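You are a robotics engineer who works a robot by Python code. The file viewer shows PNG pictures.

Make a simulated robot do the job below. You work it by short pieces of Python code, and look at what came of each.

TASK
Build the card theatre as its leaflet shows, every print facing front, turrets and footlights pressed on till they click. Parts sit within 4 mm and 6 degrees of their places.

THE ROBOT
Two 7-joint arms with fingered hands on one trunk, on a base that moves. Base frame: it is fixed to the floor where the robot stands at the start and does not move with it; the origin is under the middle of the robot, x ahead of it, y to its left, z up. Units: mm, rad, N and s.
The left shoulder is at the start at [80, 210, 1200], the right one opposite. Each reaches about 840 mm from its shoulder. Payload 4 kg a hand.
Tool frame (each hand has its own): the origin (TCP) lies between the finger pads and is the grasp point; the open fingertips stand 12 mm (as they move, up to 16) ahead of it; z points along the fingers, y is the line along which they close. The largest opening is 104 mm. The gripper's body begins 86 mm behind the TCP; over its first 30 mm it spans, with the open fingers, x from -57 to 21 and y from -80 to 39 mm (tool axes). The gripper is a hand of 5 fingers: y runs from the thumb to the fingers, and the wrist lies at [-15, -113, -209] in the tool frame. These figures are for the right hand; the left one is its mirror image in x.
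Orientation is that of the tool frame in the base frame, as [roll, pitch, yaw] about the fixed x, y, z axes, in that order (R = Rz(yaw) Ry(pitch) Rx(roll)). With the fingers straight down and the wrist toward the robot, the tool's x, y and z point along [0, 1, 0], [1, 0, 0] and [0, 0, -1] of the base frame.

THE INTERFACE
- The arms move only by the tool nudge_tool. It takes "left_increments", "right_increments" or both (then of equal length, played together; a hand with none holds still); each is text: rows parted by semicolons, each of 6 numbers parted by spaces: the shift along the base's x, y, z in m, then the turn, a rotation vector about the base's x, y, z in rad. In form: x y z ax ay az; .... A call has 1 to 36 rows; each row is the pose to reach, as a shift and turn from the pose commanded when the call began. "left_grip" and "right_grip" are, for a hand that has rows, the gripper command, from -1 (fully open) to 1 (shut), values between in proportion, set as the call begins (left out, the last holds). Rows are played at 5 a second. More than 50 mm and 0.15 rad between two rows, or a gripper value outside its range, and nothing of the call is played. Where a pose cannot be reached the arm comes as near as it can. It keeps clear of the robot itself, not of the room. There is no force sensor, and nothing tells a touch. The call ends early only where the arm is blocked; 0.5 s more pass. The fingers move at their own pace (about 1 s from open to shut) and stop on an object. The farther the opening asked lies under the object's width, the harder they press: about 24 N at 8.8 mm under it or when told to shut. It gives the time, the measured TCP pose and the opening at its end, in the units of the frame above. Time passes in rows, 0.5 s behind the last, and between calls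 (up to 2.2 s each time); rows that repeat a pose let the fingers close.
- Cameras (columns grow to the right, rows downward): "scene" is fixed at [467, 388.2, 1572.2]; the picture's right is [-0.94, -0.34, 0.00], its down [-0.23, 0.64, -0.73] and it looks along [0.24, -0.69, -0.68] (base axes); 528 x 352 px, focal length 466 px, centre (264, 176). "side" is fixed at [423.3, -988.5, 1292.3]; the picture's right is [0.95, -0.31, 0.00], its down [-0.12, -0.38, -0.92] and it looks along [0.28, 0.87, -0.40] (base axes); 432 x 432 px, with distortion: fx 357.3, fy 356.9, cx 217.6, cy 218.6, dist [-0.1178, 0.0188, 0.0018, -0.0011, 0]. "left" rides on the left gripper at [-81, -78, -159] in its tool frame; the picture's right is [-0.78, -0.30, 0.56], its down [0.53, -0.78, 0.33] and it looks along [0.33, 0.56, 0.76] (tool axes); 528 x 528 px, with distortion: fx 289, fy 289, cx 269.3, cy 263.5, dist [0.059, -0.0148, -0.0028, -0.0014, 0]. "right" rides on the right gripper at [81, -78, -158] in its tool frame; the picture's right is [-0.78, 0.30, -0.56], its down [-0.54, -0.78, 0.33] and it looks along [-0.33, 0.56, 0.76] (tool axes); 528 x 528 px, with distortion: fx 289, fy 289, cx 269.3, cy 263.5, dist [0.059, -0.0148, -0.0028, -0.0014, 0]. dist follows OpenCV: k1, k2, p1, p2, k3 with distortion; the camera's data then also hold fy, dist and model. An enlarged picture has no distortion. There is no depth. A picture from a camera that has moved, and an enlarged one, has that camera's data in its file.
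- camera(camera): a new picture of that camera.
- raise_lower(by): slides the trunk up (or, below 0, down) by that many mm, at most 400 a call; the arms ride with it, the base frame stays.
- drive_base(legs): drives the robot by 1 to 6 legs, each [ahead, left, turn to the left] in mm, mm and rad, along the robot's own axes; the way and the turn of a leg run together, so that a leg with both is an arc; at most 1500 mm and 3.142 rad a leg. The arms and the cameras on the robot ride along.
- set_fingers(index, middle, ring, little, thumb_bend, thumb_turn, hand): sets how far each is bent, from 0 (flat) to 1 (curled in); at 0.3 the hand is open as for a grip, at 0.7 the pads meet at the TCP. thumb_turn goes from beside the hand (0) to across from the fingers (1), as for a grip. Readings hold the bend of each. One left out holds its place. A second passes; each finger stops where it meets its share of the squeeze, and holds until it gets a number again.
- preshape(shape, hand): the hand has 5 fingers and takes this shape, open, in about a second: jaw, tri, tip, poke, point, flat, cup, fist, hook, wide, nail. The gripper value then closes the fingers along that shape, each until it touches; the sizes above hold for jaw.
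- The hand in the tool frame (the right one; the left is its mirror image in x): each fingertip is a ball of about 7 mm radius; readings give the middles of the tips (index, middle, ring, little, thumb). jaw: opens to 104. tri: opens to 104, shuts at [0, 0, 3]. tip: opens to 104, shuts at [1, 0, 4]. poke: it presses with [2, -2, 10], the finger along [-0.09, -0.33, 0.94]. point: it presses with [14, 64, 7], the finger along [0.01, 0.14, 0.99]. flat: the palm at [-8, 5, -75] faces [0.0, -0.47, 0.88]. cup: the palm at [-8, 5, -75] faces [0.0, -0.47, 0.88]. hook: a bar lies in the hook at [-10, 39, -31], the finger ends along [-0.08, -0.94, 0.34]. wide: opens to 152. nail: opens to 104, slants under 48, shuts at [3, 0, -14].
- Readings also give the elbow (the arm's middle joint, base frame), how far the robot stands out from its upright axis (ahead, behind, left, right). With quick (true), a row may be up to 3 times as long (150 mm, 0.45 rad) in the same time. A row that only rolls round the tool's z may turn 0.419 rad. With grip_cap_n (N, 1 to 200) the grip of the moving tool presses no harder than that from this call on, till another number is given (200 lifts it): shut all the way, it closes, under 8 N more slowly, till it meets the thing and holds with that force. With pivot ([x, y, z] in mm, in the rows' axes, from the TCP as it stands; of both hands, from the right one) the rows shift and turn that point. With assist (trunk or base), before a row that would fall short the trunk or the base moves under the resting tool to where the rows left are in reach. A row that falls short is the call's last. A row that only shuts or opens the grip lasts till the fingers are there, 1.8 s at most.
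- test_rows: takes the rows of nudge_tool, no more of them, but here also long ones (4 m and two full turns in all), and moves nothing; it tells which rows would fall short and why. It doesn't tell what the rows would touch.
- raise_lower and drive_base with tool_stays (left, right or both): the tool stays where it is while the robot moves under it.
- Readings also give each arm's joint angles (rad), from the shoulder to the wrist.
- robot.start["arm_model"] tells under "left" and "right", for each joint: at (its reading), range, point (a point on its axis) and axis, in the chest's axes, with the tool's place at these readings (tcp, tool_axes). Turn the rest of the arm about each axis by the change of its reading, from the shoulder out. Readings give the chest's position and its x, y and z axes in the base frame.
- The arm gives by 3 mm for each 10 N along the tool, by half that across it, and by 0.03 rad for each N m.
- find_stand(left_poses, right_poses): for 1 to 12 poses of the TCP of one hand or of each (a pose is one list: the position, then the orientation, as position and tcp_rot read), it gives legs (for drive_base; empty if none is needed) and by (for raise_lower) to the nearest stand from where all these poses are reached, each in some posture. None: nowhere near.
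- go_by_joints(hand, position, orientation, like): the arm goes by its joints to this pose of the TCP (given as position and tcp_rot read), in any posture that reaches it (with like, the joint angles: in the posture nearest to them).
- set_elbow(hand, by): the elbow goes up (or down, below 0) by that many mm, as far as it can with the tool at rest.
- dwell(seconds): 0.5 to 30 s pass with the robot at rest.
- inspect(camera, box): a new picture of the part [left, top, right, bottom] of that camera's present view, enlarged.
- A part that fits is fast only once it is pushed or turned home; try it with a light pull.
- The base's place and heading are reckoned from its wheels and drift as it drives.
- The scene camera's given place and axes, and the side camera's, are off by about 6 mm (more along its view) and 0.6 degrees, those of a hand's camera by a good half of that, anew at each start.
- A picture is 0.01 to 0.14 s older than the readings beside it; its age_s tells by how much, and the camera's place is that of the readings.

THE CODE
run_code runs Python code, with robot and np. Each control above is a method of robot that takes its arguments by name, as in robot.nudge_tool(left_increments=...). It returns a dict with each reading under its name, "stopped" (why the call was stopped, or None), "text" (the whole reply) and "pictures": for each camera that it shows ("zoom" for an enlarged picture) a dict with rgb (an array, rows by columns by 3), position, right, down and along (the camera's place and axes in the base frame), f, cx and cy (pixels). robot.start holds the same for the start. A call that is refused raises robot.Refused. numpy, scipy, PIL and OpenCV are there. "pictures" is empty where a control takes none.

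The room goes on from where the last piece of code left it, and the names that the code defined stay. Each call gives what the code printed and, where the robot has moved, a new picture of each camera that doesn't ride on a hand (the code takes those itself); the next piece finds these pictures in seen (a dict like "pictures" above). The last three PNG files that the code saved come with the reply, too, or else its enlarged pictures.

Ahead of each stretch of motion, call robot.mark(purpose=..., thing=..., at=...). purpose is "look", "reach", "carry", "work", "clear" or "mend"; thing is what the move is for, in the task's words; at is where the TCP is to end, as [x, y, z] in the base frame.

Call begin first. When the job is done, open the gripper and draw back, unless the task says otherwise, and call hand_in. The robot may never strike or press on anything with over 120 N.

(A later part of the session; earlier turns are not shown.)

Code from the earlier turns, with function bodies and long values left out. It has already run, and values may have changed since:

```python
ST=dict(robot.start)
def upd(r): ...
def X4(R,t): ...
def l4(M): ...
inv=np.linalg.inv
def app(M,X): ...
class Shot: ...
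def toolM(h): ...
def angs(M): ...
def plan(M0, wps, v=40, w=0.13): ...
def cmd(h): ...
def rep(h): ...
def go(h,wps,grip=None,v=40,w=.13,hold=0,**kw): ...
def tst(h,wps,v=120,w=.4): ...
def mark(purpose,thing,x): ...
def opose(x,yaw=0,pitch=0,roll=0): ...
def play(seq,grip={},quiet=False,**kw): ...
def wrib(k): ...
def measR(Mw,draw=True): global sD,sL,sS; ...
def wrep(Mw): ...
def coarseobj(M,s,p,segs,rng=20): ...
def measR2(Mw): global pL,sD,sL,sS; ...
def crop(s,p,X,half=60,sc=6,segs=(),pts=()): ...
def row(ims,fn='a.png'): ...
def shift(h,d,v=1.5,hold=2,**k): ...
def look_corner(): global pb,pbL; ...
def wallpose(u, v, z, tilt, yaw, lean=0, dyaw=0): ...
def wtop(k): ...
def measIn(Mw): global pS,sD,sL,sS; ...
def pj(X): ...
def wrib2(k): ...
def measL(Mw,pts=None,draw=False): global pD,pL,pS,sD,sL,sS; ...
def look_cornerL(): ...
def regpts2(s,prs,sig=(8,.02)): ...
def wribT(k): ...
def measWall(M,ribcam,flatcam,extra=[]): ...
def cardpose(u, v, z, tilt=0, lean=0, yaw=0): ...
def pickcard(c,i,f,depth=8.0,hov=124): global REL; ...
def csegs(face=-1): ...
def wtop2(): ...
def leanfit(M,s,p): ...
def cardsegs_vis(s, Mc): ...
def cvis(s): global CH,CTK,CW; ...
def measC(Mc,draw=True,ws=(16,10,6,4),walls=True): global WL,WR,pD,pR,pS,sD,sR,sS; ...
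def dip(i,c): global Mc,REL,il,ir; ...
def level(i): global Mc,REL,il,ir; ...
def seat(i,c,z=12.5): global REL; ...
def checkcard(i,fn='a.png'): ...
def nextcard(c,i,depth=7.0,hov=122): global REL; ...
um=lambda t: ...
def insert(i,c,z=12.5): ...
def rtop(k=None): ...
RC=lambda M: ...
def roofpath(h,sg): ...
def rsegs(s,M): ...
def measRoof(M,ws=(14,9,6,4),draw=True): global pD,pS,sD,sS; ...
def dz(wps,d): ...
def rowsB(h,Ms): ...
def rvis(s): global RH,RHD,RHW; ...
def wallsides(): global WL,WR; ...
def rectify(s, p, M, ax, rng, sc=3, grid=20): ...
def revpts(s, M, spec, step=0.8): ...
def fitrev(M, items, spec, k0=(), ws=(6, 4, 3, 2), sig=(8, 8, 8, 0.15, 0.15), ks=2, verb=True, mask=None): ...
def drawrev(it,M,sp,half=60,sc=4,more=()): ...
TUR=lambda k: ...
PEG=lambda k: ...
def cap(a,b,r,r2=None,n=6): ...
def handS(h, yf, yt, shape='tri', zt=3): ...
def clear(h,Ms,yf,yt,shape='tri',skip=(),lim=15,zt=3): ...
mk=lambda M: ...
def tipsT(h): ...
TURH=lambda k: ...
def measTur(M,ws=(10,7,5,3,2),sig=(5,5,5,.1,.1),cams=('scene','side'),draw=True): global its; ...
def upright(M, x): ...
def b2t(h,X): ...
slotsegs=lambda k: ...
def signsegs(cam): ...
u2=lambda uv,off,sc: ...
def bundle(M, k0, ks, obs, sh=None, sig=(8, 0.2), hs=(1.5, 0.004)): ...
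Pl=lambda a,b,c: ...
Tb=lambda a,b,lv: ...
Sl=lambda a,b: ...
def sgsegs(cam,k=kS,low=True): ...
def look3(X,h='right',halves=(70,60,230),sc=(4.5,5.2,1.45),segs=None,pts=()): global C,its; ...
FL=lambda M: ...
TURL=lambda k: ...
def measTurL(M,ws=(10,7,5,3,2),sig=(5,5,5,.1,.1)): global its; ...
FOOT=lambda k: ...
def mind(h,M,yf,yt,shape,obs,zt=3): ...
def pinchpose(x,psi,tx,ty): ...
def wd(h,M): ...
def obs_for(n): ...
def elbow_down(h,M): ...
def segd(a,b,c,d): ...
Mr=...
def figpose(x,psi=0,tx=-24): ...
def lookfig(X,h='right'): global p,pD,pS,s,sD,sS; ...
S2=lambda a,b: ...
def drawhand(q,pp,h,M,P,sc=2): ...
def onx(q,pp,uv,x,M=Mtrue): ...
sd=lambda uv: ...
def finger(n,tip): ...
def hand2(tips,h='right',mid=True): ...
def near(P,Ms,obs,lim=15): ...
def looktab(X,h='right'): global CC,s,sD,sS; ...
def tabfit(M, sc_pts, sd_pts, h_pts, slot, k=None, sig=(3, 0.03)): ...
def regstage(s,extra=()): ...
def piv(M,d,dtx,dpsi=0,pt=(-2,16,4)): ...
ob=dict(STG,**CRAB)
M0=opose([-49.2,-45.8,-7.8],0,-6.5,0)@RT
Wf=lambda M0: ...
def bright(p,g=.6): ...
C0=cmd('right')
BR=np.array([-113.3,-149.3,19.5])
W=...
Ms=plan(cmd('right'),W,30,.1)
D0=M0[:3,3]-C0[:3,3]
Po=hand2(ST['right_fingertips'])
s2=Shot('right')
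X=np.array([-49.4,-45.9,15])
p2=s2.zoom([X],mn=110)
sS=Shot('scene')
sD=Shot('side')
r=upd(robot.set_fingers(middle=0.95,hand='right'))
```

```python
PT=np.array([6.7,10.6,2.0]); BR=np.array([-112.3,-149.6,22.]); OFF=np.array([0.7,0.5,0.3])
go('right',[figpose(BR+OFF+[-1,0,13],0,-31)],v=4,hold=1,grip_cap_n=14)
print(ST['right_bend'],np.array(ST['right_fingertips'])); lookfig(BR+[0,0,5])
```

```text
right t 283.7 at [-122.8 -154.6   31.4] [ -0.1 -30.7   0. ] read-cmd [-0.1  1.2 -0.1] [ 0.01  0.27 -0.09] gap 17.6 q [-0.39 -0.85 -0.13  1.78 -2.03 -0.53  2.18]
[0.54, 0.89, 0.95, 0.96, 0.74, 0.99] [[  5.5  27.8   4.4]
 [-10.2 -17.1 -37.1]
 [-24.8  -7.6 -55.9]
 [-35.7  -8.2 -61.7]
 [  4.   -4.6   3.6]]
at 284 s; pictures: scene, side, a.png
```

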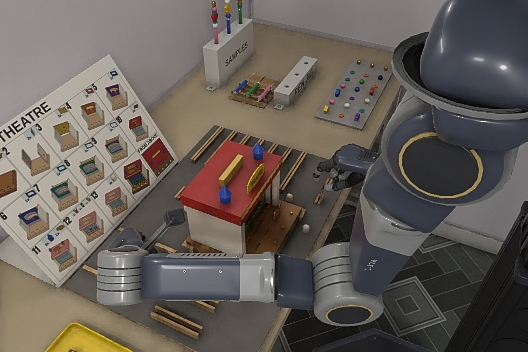

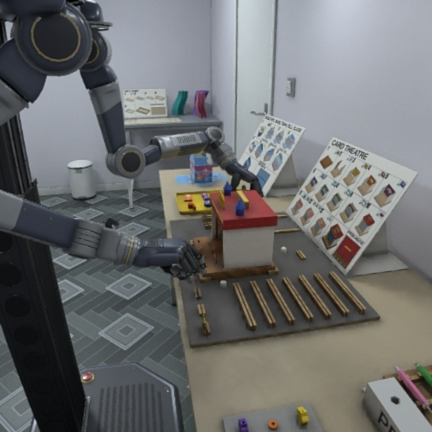

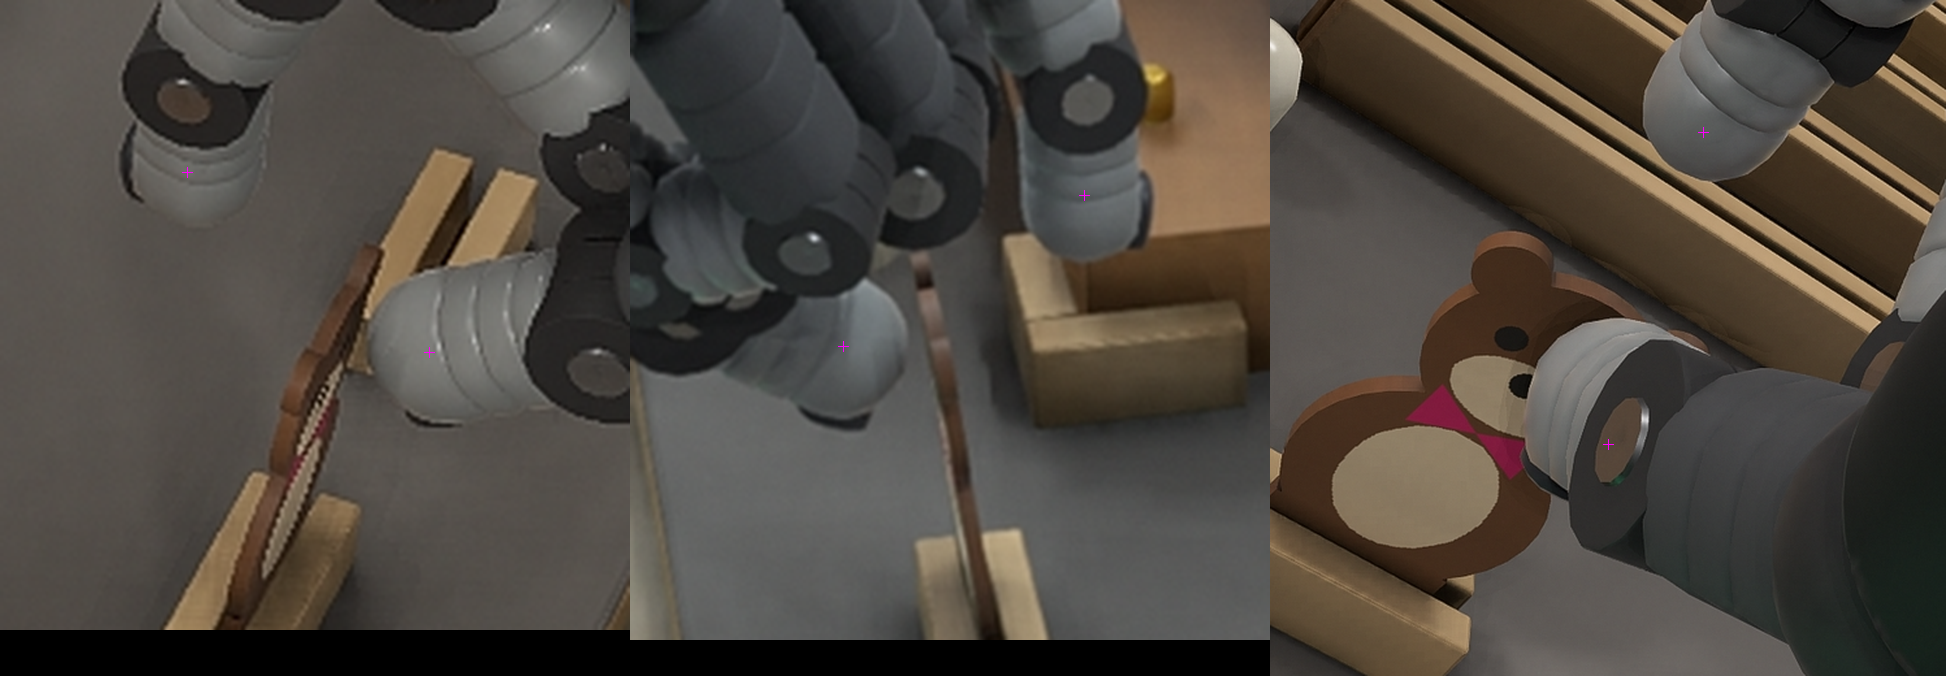

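```python
go('right',[figpose(BR+OFF+[0,-0.5,0],0,-31)],v=6,hold=0,quiet=True)
r=upd(robot.set_fingers(index=0.70,thumb_bend=0.78,hand='right'))
print(ST['right_bend'],ST['right_finger_gap'],np.array(ST['right_fingertips'])); rep('right'); print(tipsT('right')[[0,4]].round(1)); lookfig(BR+[0,0,-3])
```

```text
[0.59, 0.95, 0.95, 0.96, 0.78, 1.0] 0.0 [[  7.1  17.8   6.3]
 [-10.4 -11.8 -48.5]
 [-24.8  -7.6 -55.9]
 [-35.7  -8.2 -61.7]
 [  6.8   6.2  -3.1]]
right t 286.3 at [-123.1 -155.2   19.3] [ -0.1 -30.8  -0.1] read-cmd [-1.4  1.1  0.7] [-0.05  0.21 -0.15] gap 0.0 q [-0.41 -0.82 -0.12  1.72 -2.04 -0.56  2.22]
[[-104.7 -148.2   23. ]
 [-119.4 -148.5   25.1]]
at 286 s; pictures: scene, side, a.png
```

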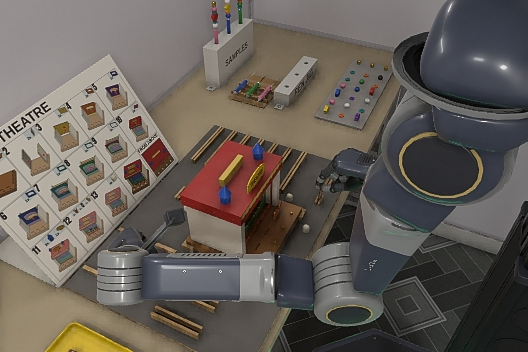

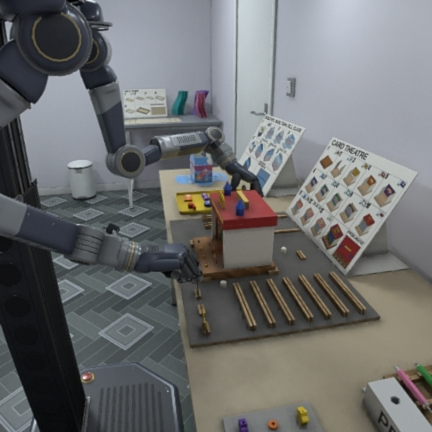

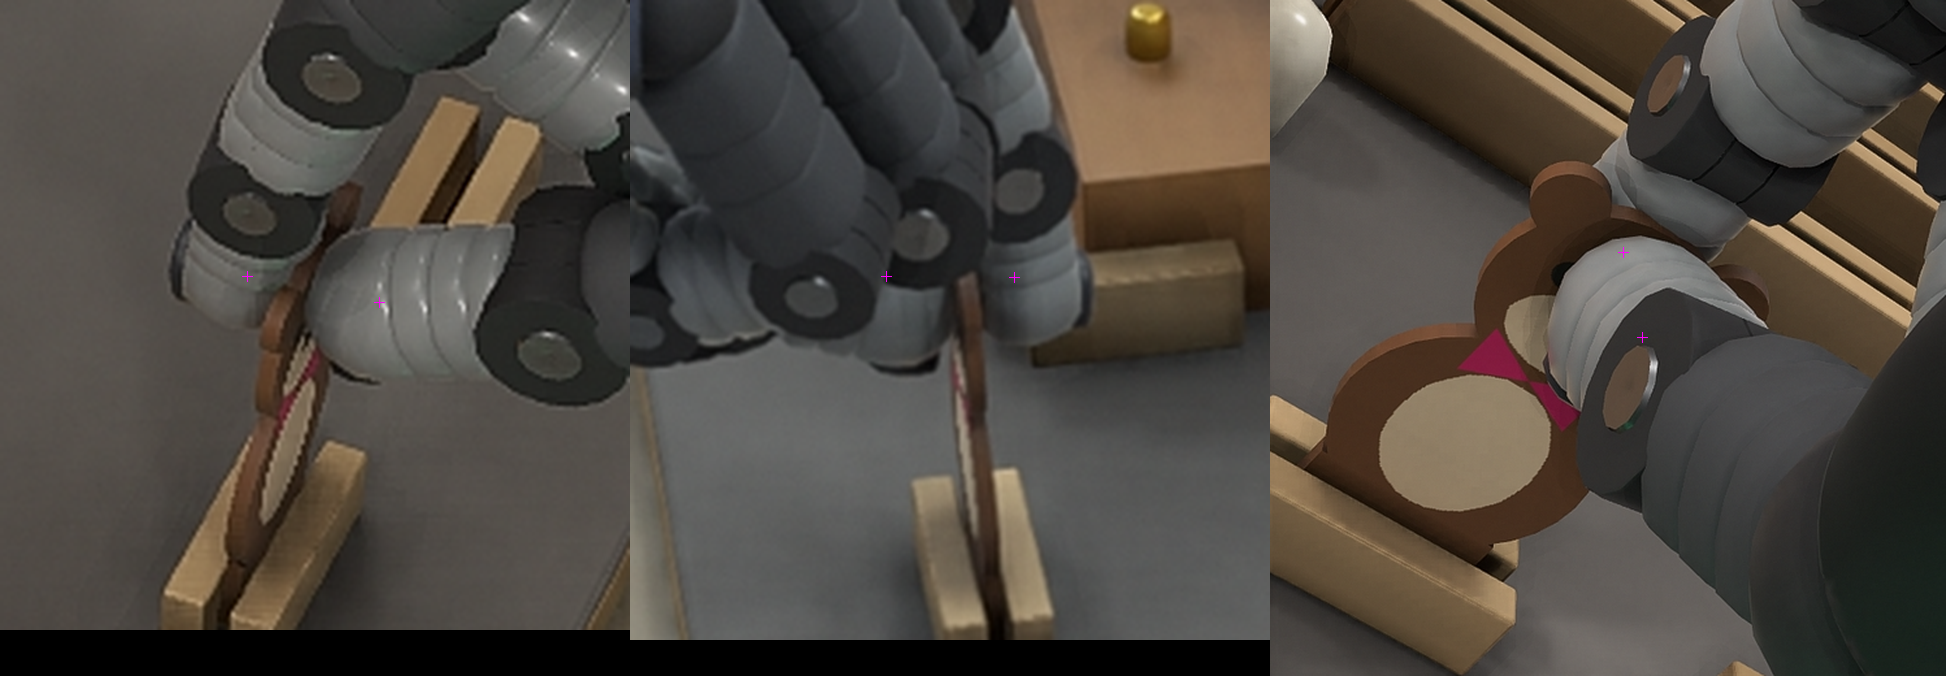

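```python
PT=np.array([6.9,12,1.6]); c=cmd('right'); x0=app(c,PT); print(x0); ob.pop('bearst',None)
SLB=np.array([-49.5,0,0]); P=hand2(ST['right_fingertips'],mid=False)
W=[(figpose(x0+[0,0,14],0,-31),7),figpose(x0+[2,8,40],0,-32),figpose([-92,-85,68],0,-33),figpose([-72,-20,62],0,-34),(figpose(SLB+OFF+[-8,0,56],0,-34),15),(figpose(SLB+OFF+[-5,0,52],0,-34),8)]
Ms=plan(c,W,34,.12); print(near(P,Ms,ob,14)); 
for tx in (-26,-30,-34): print(tx,near(P,[figpose(SLB+[0,0,z],0,tx) for z in (47,42,36)],ob,12))
if tst('right',W,34,.12):
    mark('carry','bear figure',SLB+[-11,-7,32]); go('right',W,v=34,w=.12,hold=1)
    print(np.array(ST['right_fingertips'])[[0,4]])
    sS=Shot('scene'); sD=Shot('side'); s=Shot('right'); X=SLB+[-3,0,26]
    CC=[crop(sS,sS.zoom([X]),X,100,4.8),crop(sD,sD.zoom([X]),X,85,5.6),crop(s,s.zoom([X],mn=125),X,264,2.4)]
    row([c[0] for c in CC[:2]],'a.png'); CC[2][0].save('b.png')
```

```text
[-110.606 -149.4     23.364]
{('fingers', 'roof'): (12.4, 9)}
-26 {('fingers', 'roof'): (4.9, 0), ('curled', 'roof'): (9.1, 0)}
-30 {('fingers', 'roof'): (8.6, 0)}
-34 {('fingers', 'roof'): (11.6, 0)}
10 every row is in reach
right t 288.9 at [-64.2  -4.5  46.8] [ -0.2 -33.9   0.4] read-cmd [ 0.4  1.9 -0.1] [ 0.29  0.06 -0.03] gap 0.0 q [ 0.1  -0.54 -0.75  1.58 -1.89 -0.68  1.77]
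[[ 6.1 17.6  6.7]
 [ 6.9  4.4 -1.3]]
at 289 s; pictures: scene, side, a.png, b.png
```

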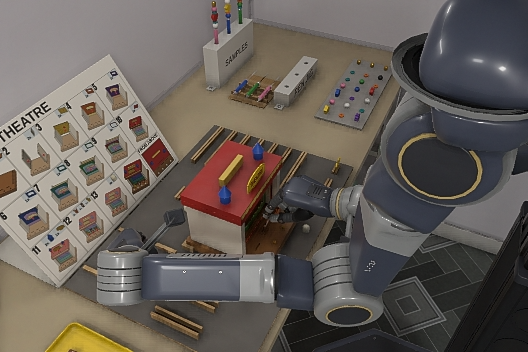

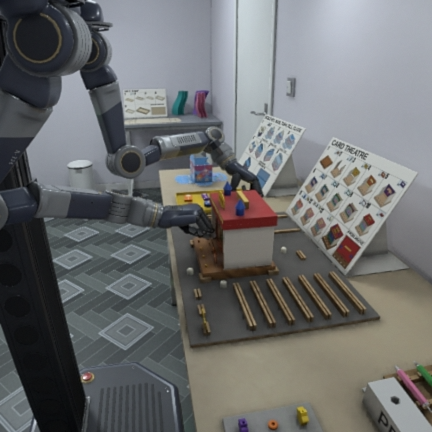

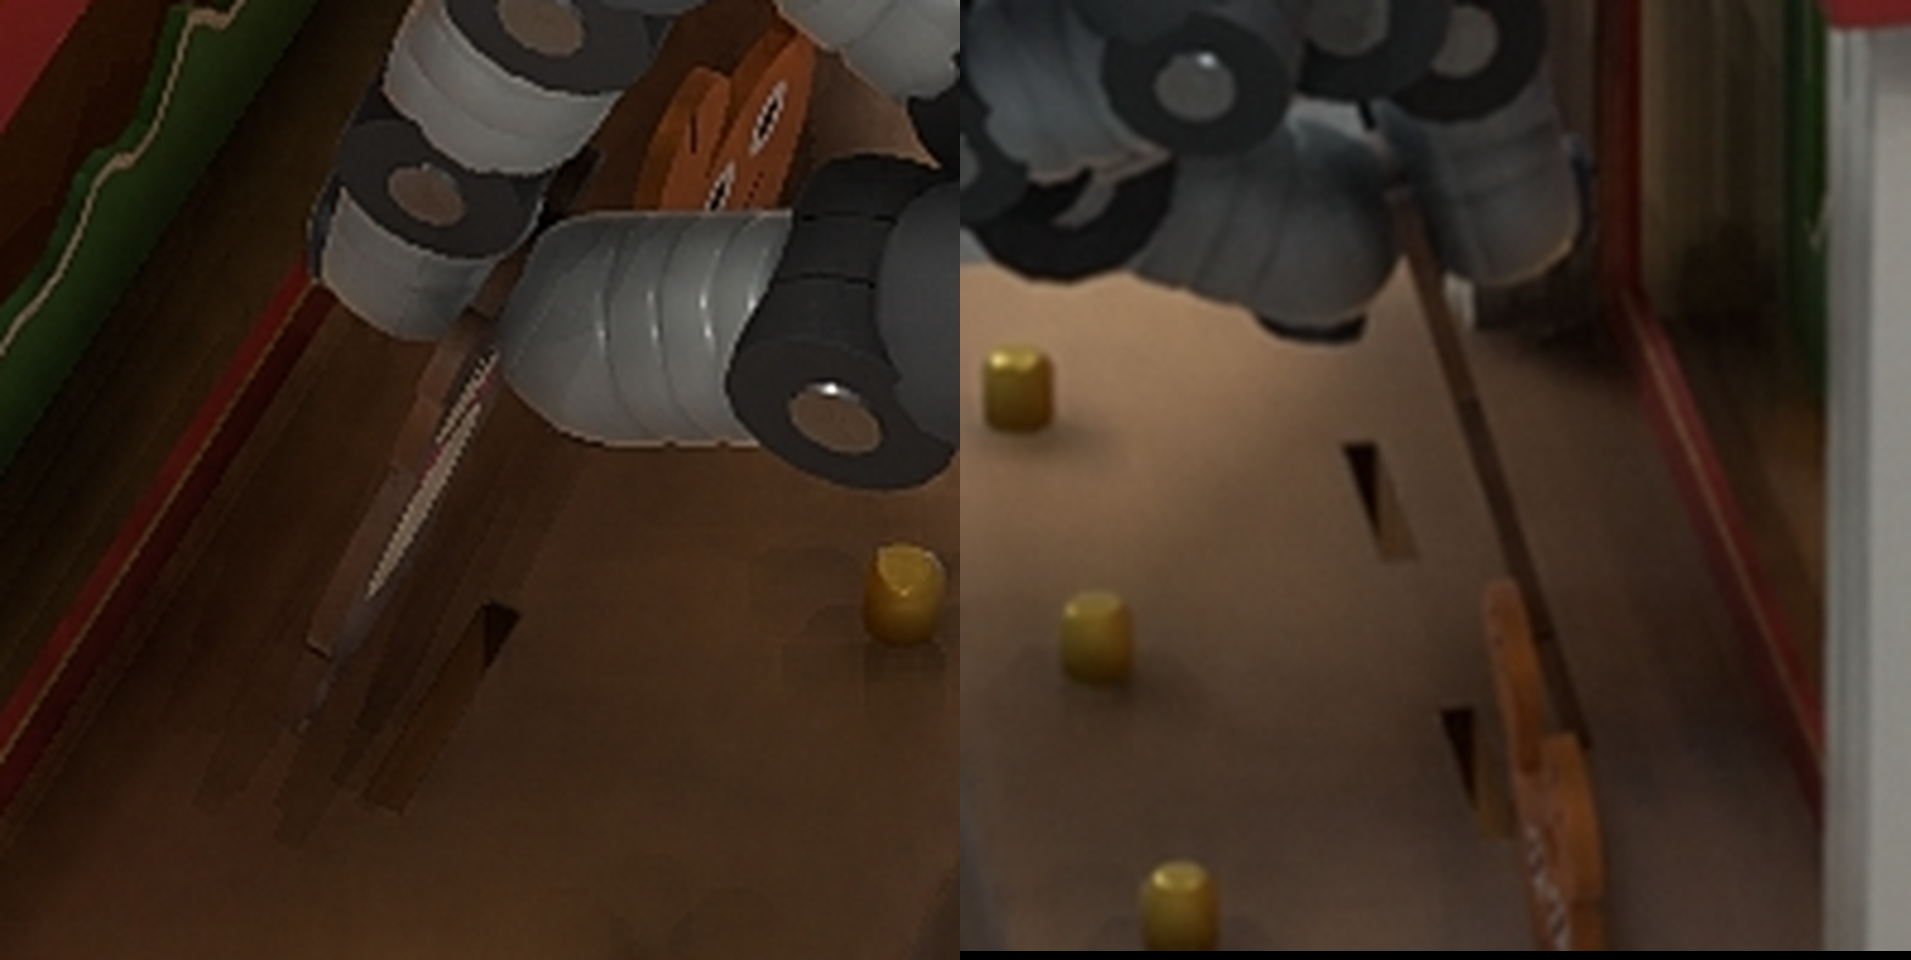

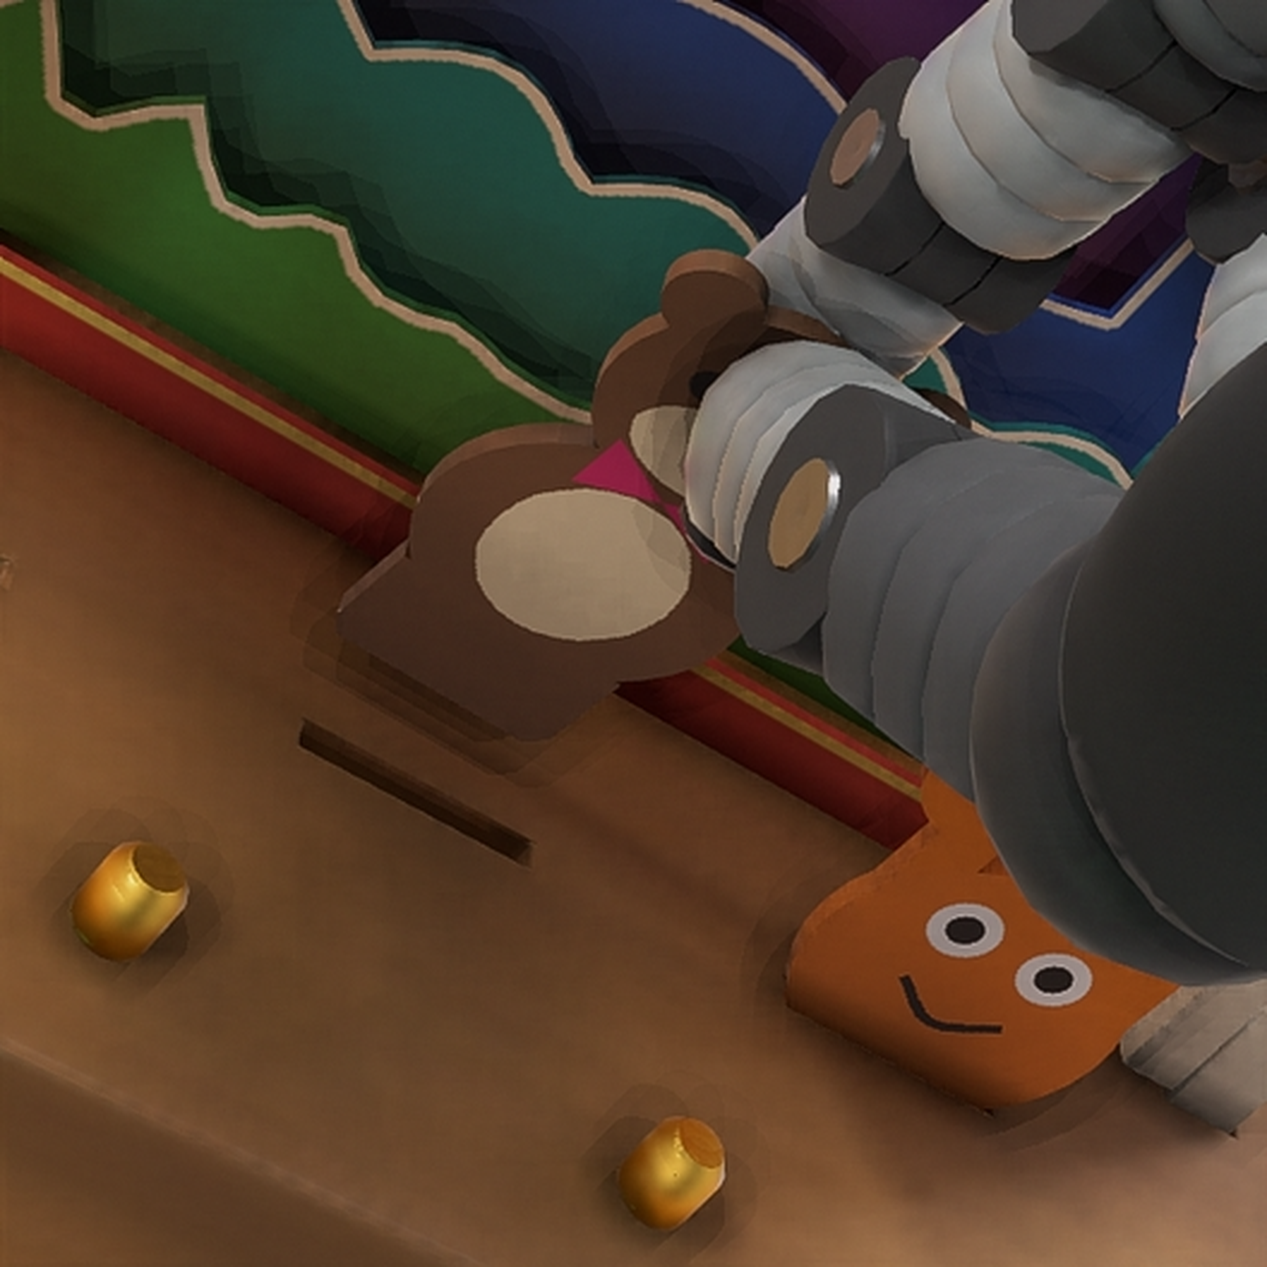

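```python
A=(sS,CC[0][1],4.8,0); B=(sD,CC[1][1],5.6,960); Hh=(s,CC[2][1],2.4,0)
# k: t,tw,h1,neck y,neck z, slot u,v,hw,hl
K=lambda a,b,lv:(lambda k:(a*k[0],b*(k[1],k[1],k[3])[lv],(0,k[2],k[4])[lv])); S2=lambda a,b:(lambda k:(k[5]+a*k[7],k[6]+b*k[8],0))
obs=[A+('o',f,uv) for f,uv in [(K(-1,1,0),(301,734)),(K(-1,1,1),(333,659)),(K(1,1,1),(308,646)),(K(-1,1,2),(412,474)),(K(1,1,2),(393,463))]]
obs+=[B+('o',f,uv) for f,uv in [(K(1,-1,0),(1590,747)),(K(0,-1,1),(1543,636)),(K(0,-1,2),(1470,403))]]
obs+=[Hh+('o',f,uv) for f,uv in [(K(-1,1,0),(337,637)),(K(-1,-1,0),(540,742)),(K(-1,1,1),(411,558)),(K(-1,-1,1),(613,683)),(K(-1,1,2),(600,448))]]
obs+=[A+('w',f,uv) for f,uv in [(S2(1,1),(358,800)),(S2(-1,1),(400,815)),(S2(1,-1),(487,602)),(S2(-1,-1),(522,614))]]
obs+=[B+('w',f,uv) for f,uv in [(S2(-1,1),(1440,708)),(S2(1,1),(1474,707)),(S2(-1,-1),(1478,838))]]
obs+=[Hh+('w',f,uv) for f,uv in [(S2(1,1),(304,717)),(S2(-1,1),(299,743)),(S2(1,-1),(532,840)),(S2(-1,-1),(529,866))]]
Mb,kB=bundle(opose(SLB+[7,0,8],0,-15,0),[1,9.6,9.6,7.5,31,-49.5,0,1.42,10.3],np.array([.05,.3,2,1,2,.4,.4,.15,.2]),obs,s,hs=(3,.008))
Mrd=toolM('right'); BIT=inv(Mb)@Mrd; print('pinch in bear',app(BIT,PT).round(1),'rel tilt',angs(opose([0,0,0])@BIT).round(1))
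SLB=np.array([kB[5],kB[6],0])
for z,ln in ((1.5,11),(1.5,9),(1.5,7),(-4,8),(-9,6),(-9,4)): print(z,ln,near(P,[opose(SLB+[0,0,z],0,-ln,0)@BIT],ob,12))
row([crop(q,bright(pp),X,pp['rgb'].shape[0]//2,k,pts=[app(Mb,K(a,b,lv)(kB)) for a in (-1,1) for b in (-1,1) for lv in range(3)])[0] for q,pp,k,_ in (A,B)])
```

```text
pos [-42.84   2.13   5.59] zyx [ -1.75 -14.57   0.59] k [  0.98   9.32  10.34   6.26  30.15 -49.52   0.08   1.48  10.42] cam [ 0.5  1.9 -2. ] 
res [2.2 0.5 0.2 1.7 0.8 0.7 0.6 0.6 5.4 0.6 1.1 1.2 0.4 1.6 0.9 0.6 0.4 1.7 0.3 2.2 0.6 0.4 0.6 0.2]
pinch in bear [ 1.5  0.4 47.8] rel tilt [  1.5 -19.4   0.1]
1.5 11 {}
1.5 9 {('fingers', 'roof'): (11.5, 0)}
1.5 7 {('fingers', 'roof'): (8.4, 0)}
-4 8 {('fingers', 'roof'): (11.8, 0)}
-9 6 {('fingers', 'roof'): (9.2, 0)}
-9 4 {('fingers', 'roof'): (5.5, 0), ('curled', 'roof'): (9.5, 0)}
at 289 s; pictures: a.png
```

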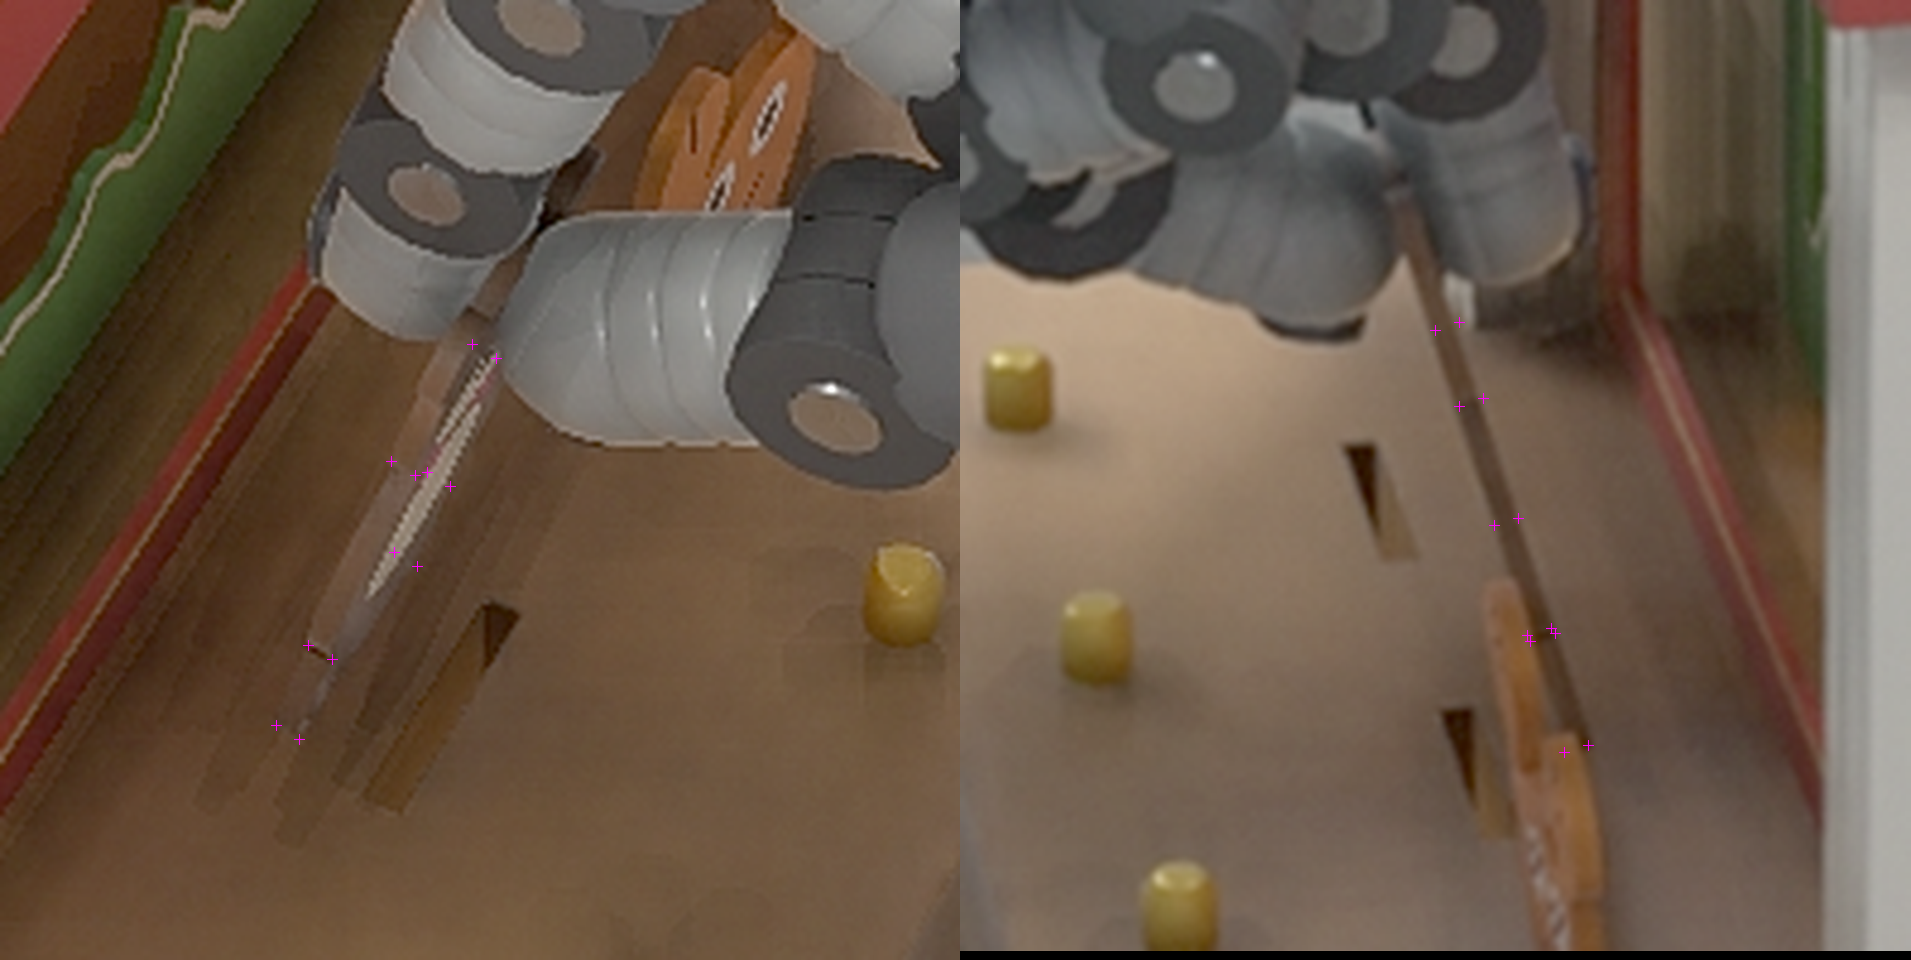

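```python
REL=inv(Mb)@cmd('right'); Tb_=opose(SLB+[0,0,2.0],0,-8,0)
go('right',[(opose(SLB+[0.5,0.2,4],0,-8.5,0)@REL,3),(Tb_@REL,2)],w=.04,hold=1)
def looktab(X,h='right',g=.65):
    global sS,sD,s,CC
    sS=Shot('scene'); sD=Shot('side'); s=Shot(h)
    CC=[crop(q,bright(q.zoom([X]),g),X,hh,k) for q,hh,k in ((sS,50,6.4),(sD,45,7.1),(s,160,2))]; row([c[0] for c in CC])
looktab(SLB+[0,0,5]); print(np.array(ST['right_fingertips'])[[0,4]])
```

```text
right t 290.2 at [-68.   -6.9  45.8] [  1.8 -27.3  -0.6] read-cmd [-1.8  1.8  0.2] [-0.12  0.06 -0.14] gap 0.0 q [ 0.24 -0.62 -0.76  1.67 -1.71 -0.52  1.48]
[[ 6.1 17.6  6.7]
 [ 6.9  4.4 -1.3]]
at 290 s; pictures: scene, side, a.png
```

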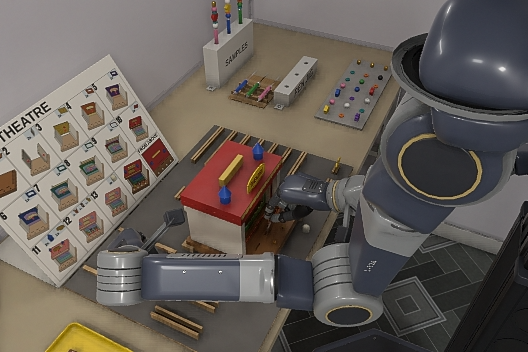

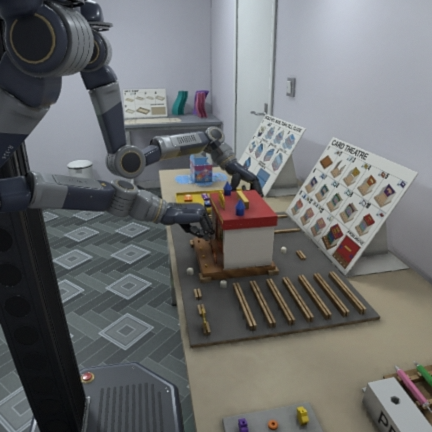

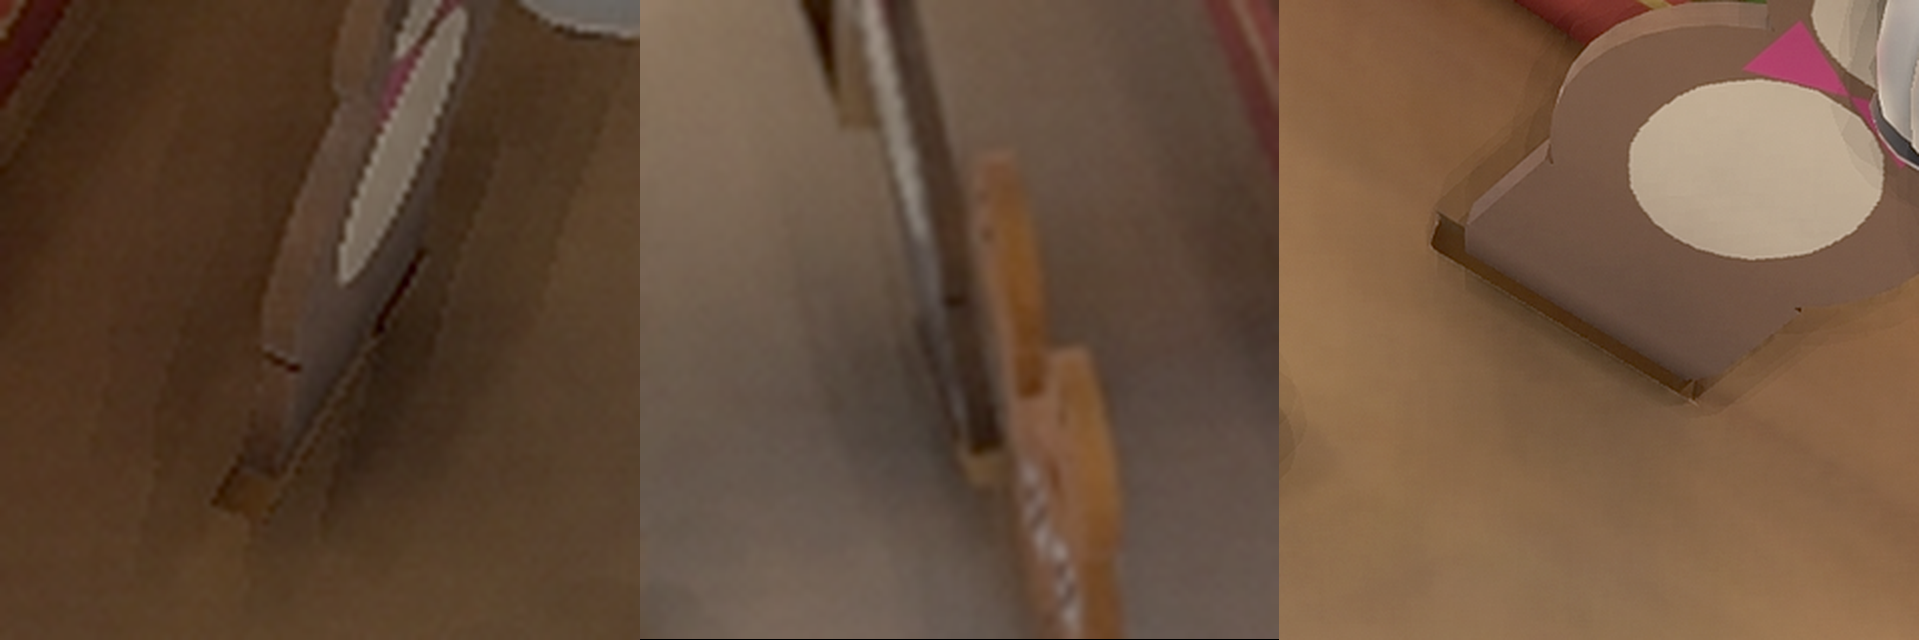

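```python
TW=9.3
Mb,kk=tabfit(Tb_,{'FL':(276,478),'BL':(245,462),'rootL':(297,369),'sBL':(211,503),'sFL':(264,520),'sFR':(428,252)},{'FR':(969,452),'BR':(1002,448),'sFL':(918,313),'sFR':(968,487)},{'FL':(1466,256),'FR':(1712,381),'rootL':(1552,160),'sBL':(1438,211),'sFL':(1431,243),'sFR':(1697,402)},SLB)
```

```text
pos [-49.89  -1.1    1.6 ] zyx [-0.1  -7.35 -3.78] k [  1.     9.21  11.08  -7.   -49.45  -0.13   1.48  10.46] cam [-0.5  3.1  0.1] 
res [1.  1.1 0.9 0.5 0.6 0.7 0.4 0.7 2.3 1.3 2.6 0.5 0.7 0.4 0.9 0.5]
tab ends - slot [-0.35  8.23  1.  ] [ -0.53 -10.15   2.2 ]
at 290 s; pictures: none, as the robot has not moved
```

```python
X=SLB+[0,0,3]; ph=s.zoom([X]); q=dict(ph); im=ph['rgb'].astype(float); q['rgb']=np.clip((im-25)*2.3,0,255).astype(np.uint8)
C2=crop(s,q,X,110,7); C2[0].save('a.png')
```

```text
at 290 s; pictures: a.png
```

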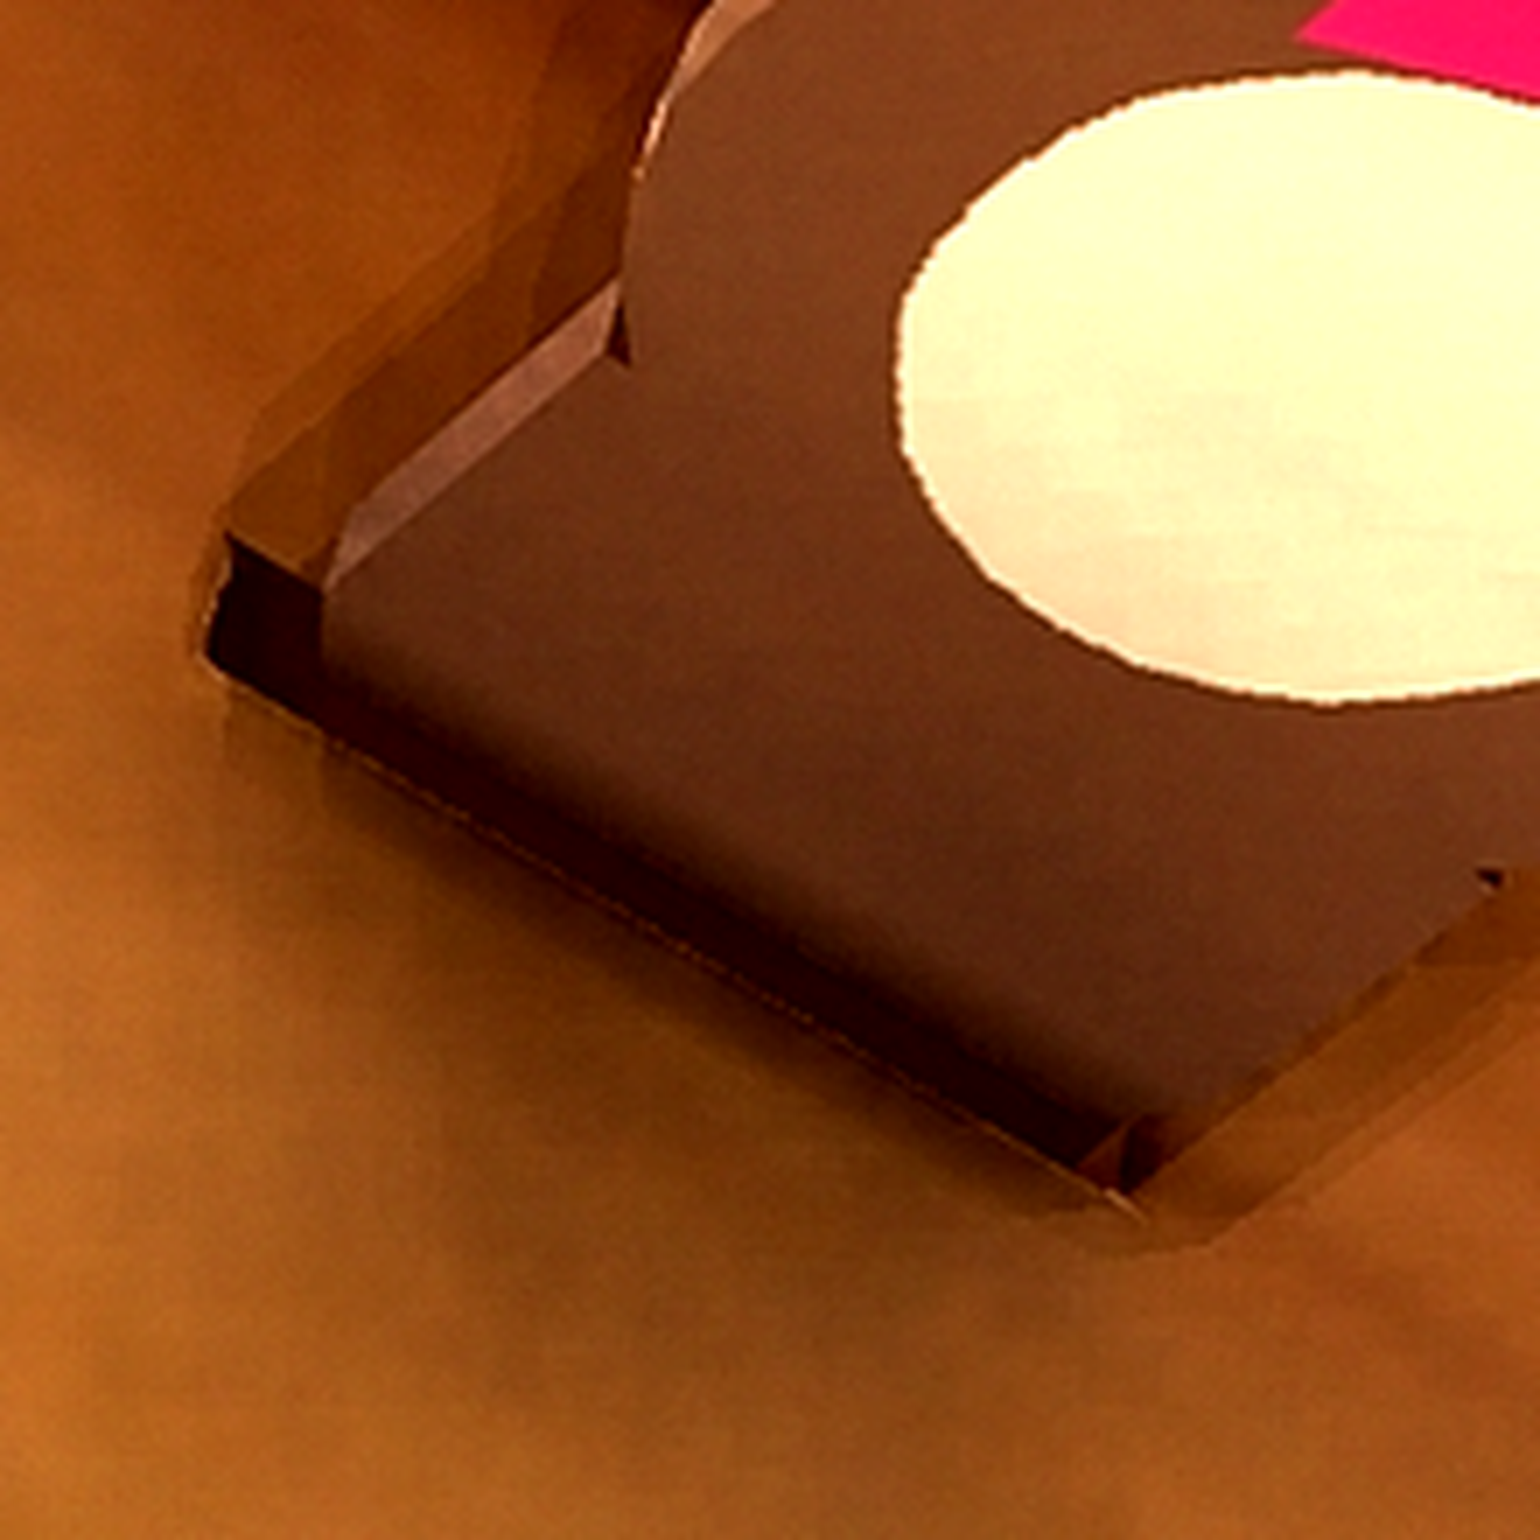

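```python
def tabfit2(M,views,slot,sig=(3,.03),hs=(2.5,.005)):
    # k: t,tw,root,chamfer,slot u,v,hw,hl ; names: F/B/M (front, back, middle) + L/R + 0 (bottom) 1 (chamfer top) 2 (root); s.. slot corners
    def f(n):
        if n[0]=='s': a={'F':-1,'B':1}[n[1]]; b={'L':1,'R':-1}[n[2]]; return 'w',(lambda k:(k[4]+a*k[6],k[5]+b*k[7],0))
        a={'F':-1,'B':1,'M':0}[n[0]]; b={'L':1,'R':-1}[n[1]]; l=int(n[2]); return 'o',(lambda k:(a*k[0],b*(k[1]-(k[3] if l==0 else 0)),(0,k[3],k[2])[l]))
    obs=[V_+f(n)+(uv,) for V_,d in views for n,uv in d.items()]
    M,k=bundle(M,[1,9.9,10,1.2,slot[0],slot[1],1.45,10.38],np.array([.05,.2,1,.3,.2,.2,.1,.15]),obs,s,sig=sig,hs=hs)
    c=np.array([k[4],k[5],0]); print('tab ends - slot',(app(M,(0,k[1],0))-c).round(2),(app(M,(0,-k[1],0))-c).round(2)); return M,k
s=Shot('right')
Mb,kk=tabfit2(Tb_,[((sS,CC[0][1],6.4,0),{'FL0':(276,478),'FL2':(297,369),'BL2':(265,352),'sBL':(211,503),'sFL':(264,520),'sFR':(428,252)}),((sD,CC[1][1],7.1,640),{'FR0':(969,452),'BR0':(1002,448),'MR2':(953,300),'sFL':(918,313),'sFR':(968,487)}),
  ((s,C2[1],7,0),{'FL1':(325,592),'FL0':(325,665),'FL2':(607,352),'FR2':(1500,888),'FR1':(1222,1120),'sBL':(228,537),'sFL':(200,657),'sFR':(1118,1200)})],SLB)
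```

```text
pos [-49.83  -0.58   1.62] zyx [-0.3  -9.46 -0.48] k [  0.99   9.92  11.12   1.23 -49.46  -0.09   1.51  10.42] cam [-0.1  2.5 -2.1] 
res [1.1 0.4 0.6 0.4 0.5 1.2 0.1 1.  1.3 2.5 1.2 1.3 2.8 0.6 0.9 2.6 0.5 0.7 0.5]
tab ends - slot [-0.3   9.43  1.54] [ -0.43 -10.42   1.7 ]
at 290 s; pictures: none, as the robot has not moved
```

```python
c=cmd('right'); a=c.copy(); a[:3,3]+=[0.5,0.45,0]; b=a.copy(); b[:3,3]+=[0,0,-1.4]; d=a.copy(); d[:3,3]+=[0.1,0,-2.8]
play({'right':[a,b,d,d]}); looktab(SLB+[0,0,5])
```

```text
right t 291.1 at [-66.8  -7.7  43.4] [  1.8 -27.4  -0.6] read-cmd [-1.2  0.5  0.6] [-0.12  0.01 -0.14] gap 0.0 q [ 0.24 -0.61 -0.76  1.66 -1.71 -0.52  1.49]
at 291 s; pictures: scene, side, a.png
```

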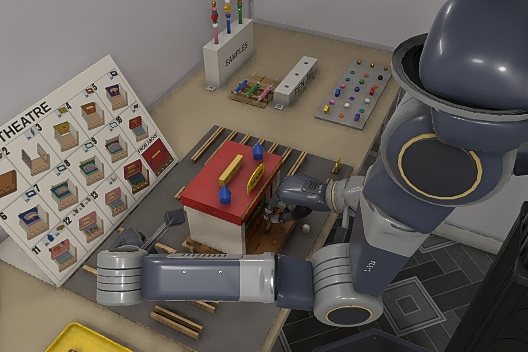

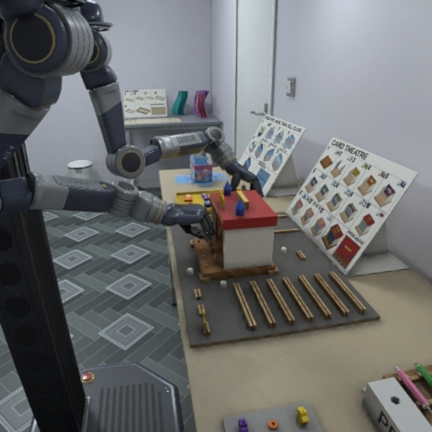

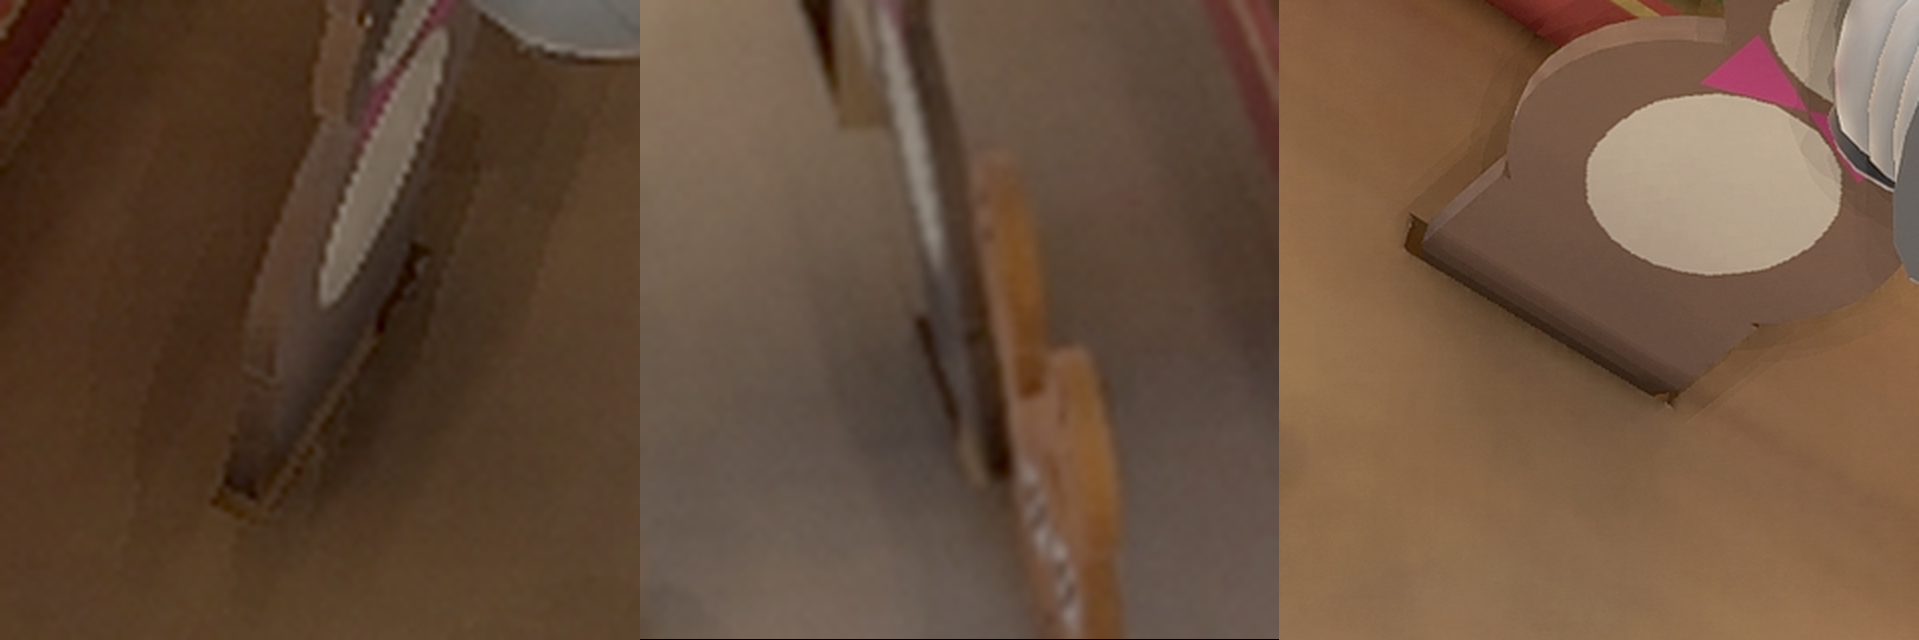

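```python
M2,kk=tabfit2(Mb,[((sS,CC[0][1],6.4,0),{'FL0':(255,500),'FL2':(277,385),'BL2':(244,370),'sBL':(211,503),'sFL':(262,521),'sFR':(429,254)}),((sD,CC[1][1],7.1,640),{'FR0':(985,475),'MR2':(970,335),'sFL':(917,315),'sFR':(968,487)}),
  ((s,CC[2][1],2,1279),{'FL1':(1423,246),'FL2':(1508,178),'FR2':(1757,325),'sBL':(1411,213),'sFL':(1403,247),'sFR':(1671,406)})],SLB,sig=(3,.01))
```

```text
pos [-48.75  -0.56  -0.64] zyx [-0.72 -9.36 -0.28] k [  1.01   9.64  10.9    0.82 -49.41  -0.03   1.5   10.49] cam [ 0.8  2.2 -1.1] 
res [1.2 1.5 1.  0.3 0.6 0.7 2.7 1.4 1.5 1.4 0.3 3.2 0.2 1.  0.3 0. ]
tab ends - slot [ 0.8   9.11 -0.69] [  0.54 -10.18  -0.6 ]
at 291 s; pictures: none, as the robot has not moved
```

```python
c=cmd('right'); a=c.copy(); a[:3,3]+=[-0.6,0.3,0]; b=a.copy(); b[:3,3]+=[0,0,-1.3]; d=a.copy(); d[:3,3]+=[0.1,0,-3]
play({'right':[a,b,d,d]}); looktab(SLB+[0,0,5])
```

```text
right t 292.0 at [-65.   -7.1  39.7] [  1.8 -27.4  -0.6] read-cmd [ 1.1  0.8 -0.1] [-0.12  0.01 -0.14] gap 0.0 q [ 0.23 -0.6  -0.76  1.65 -1.72 -0.52  1.51]
at 292 s; pictures: scene, side, a.png
```

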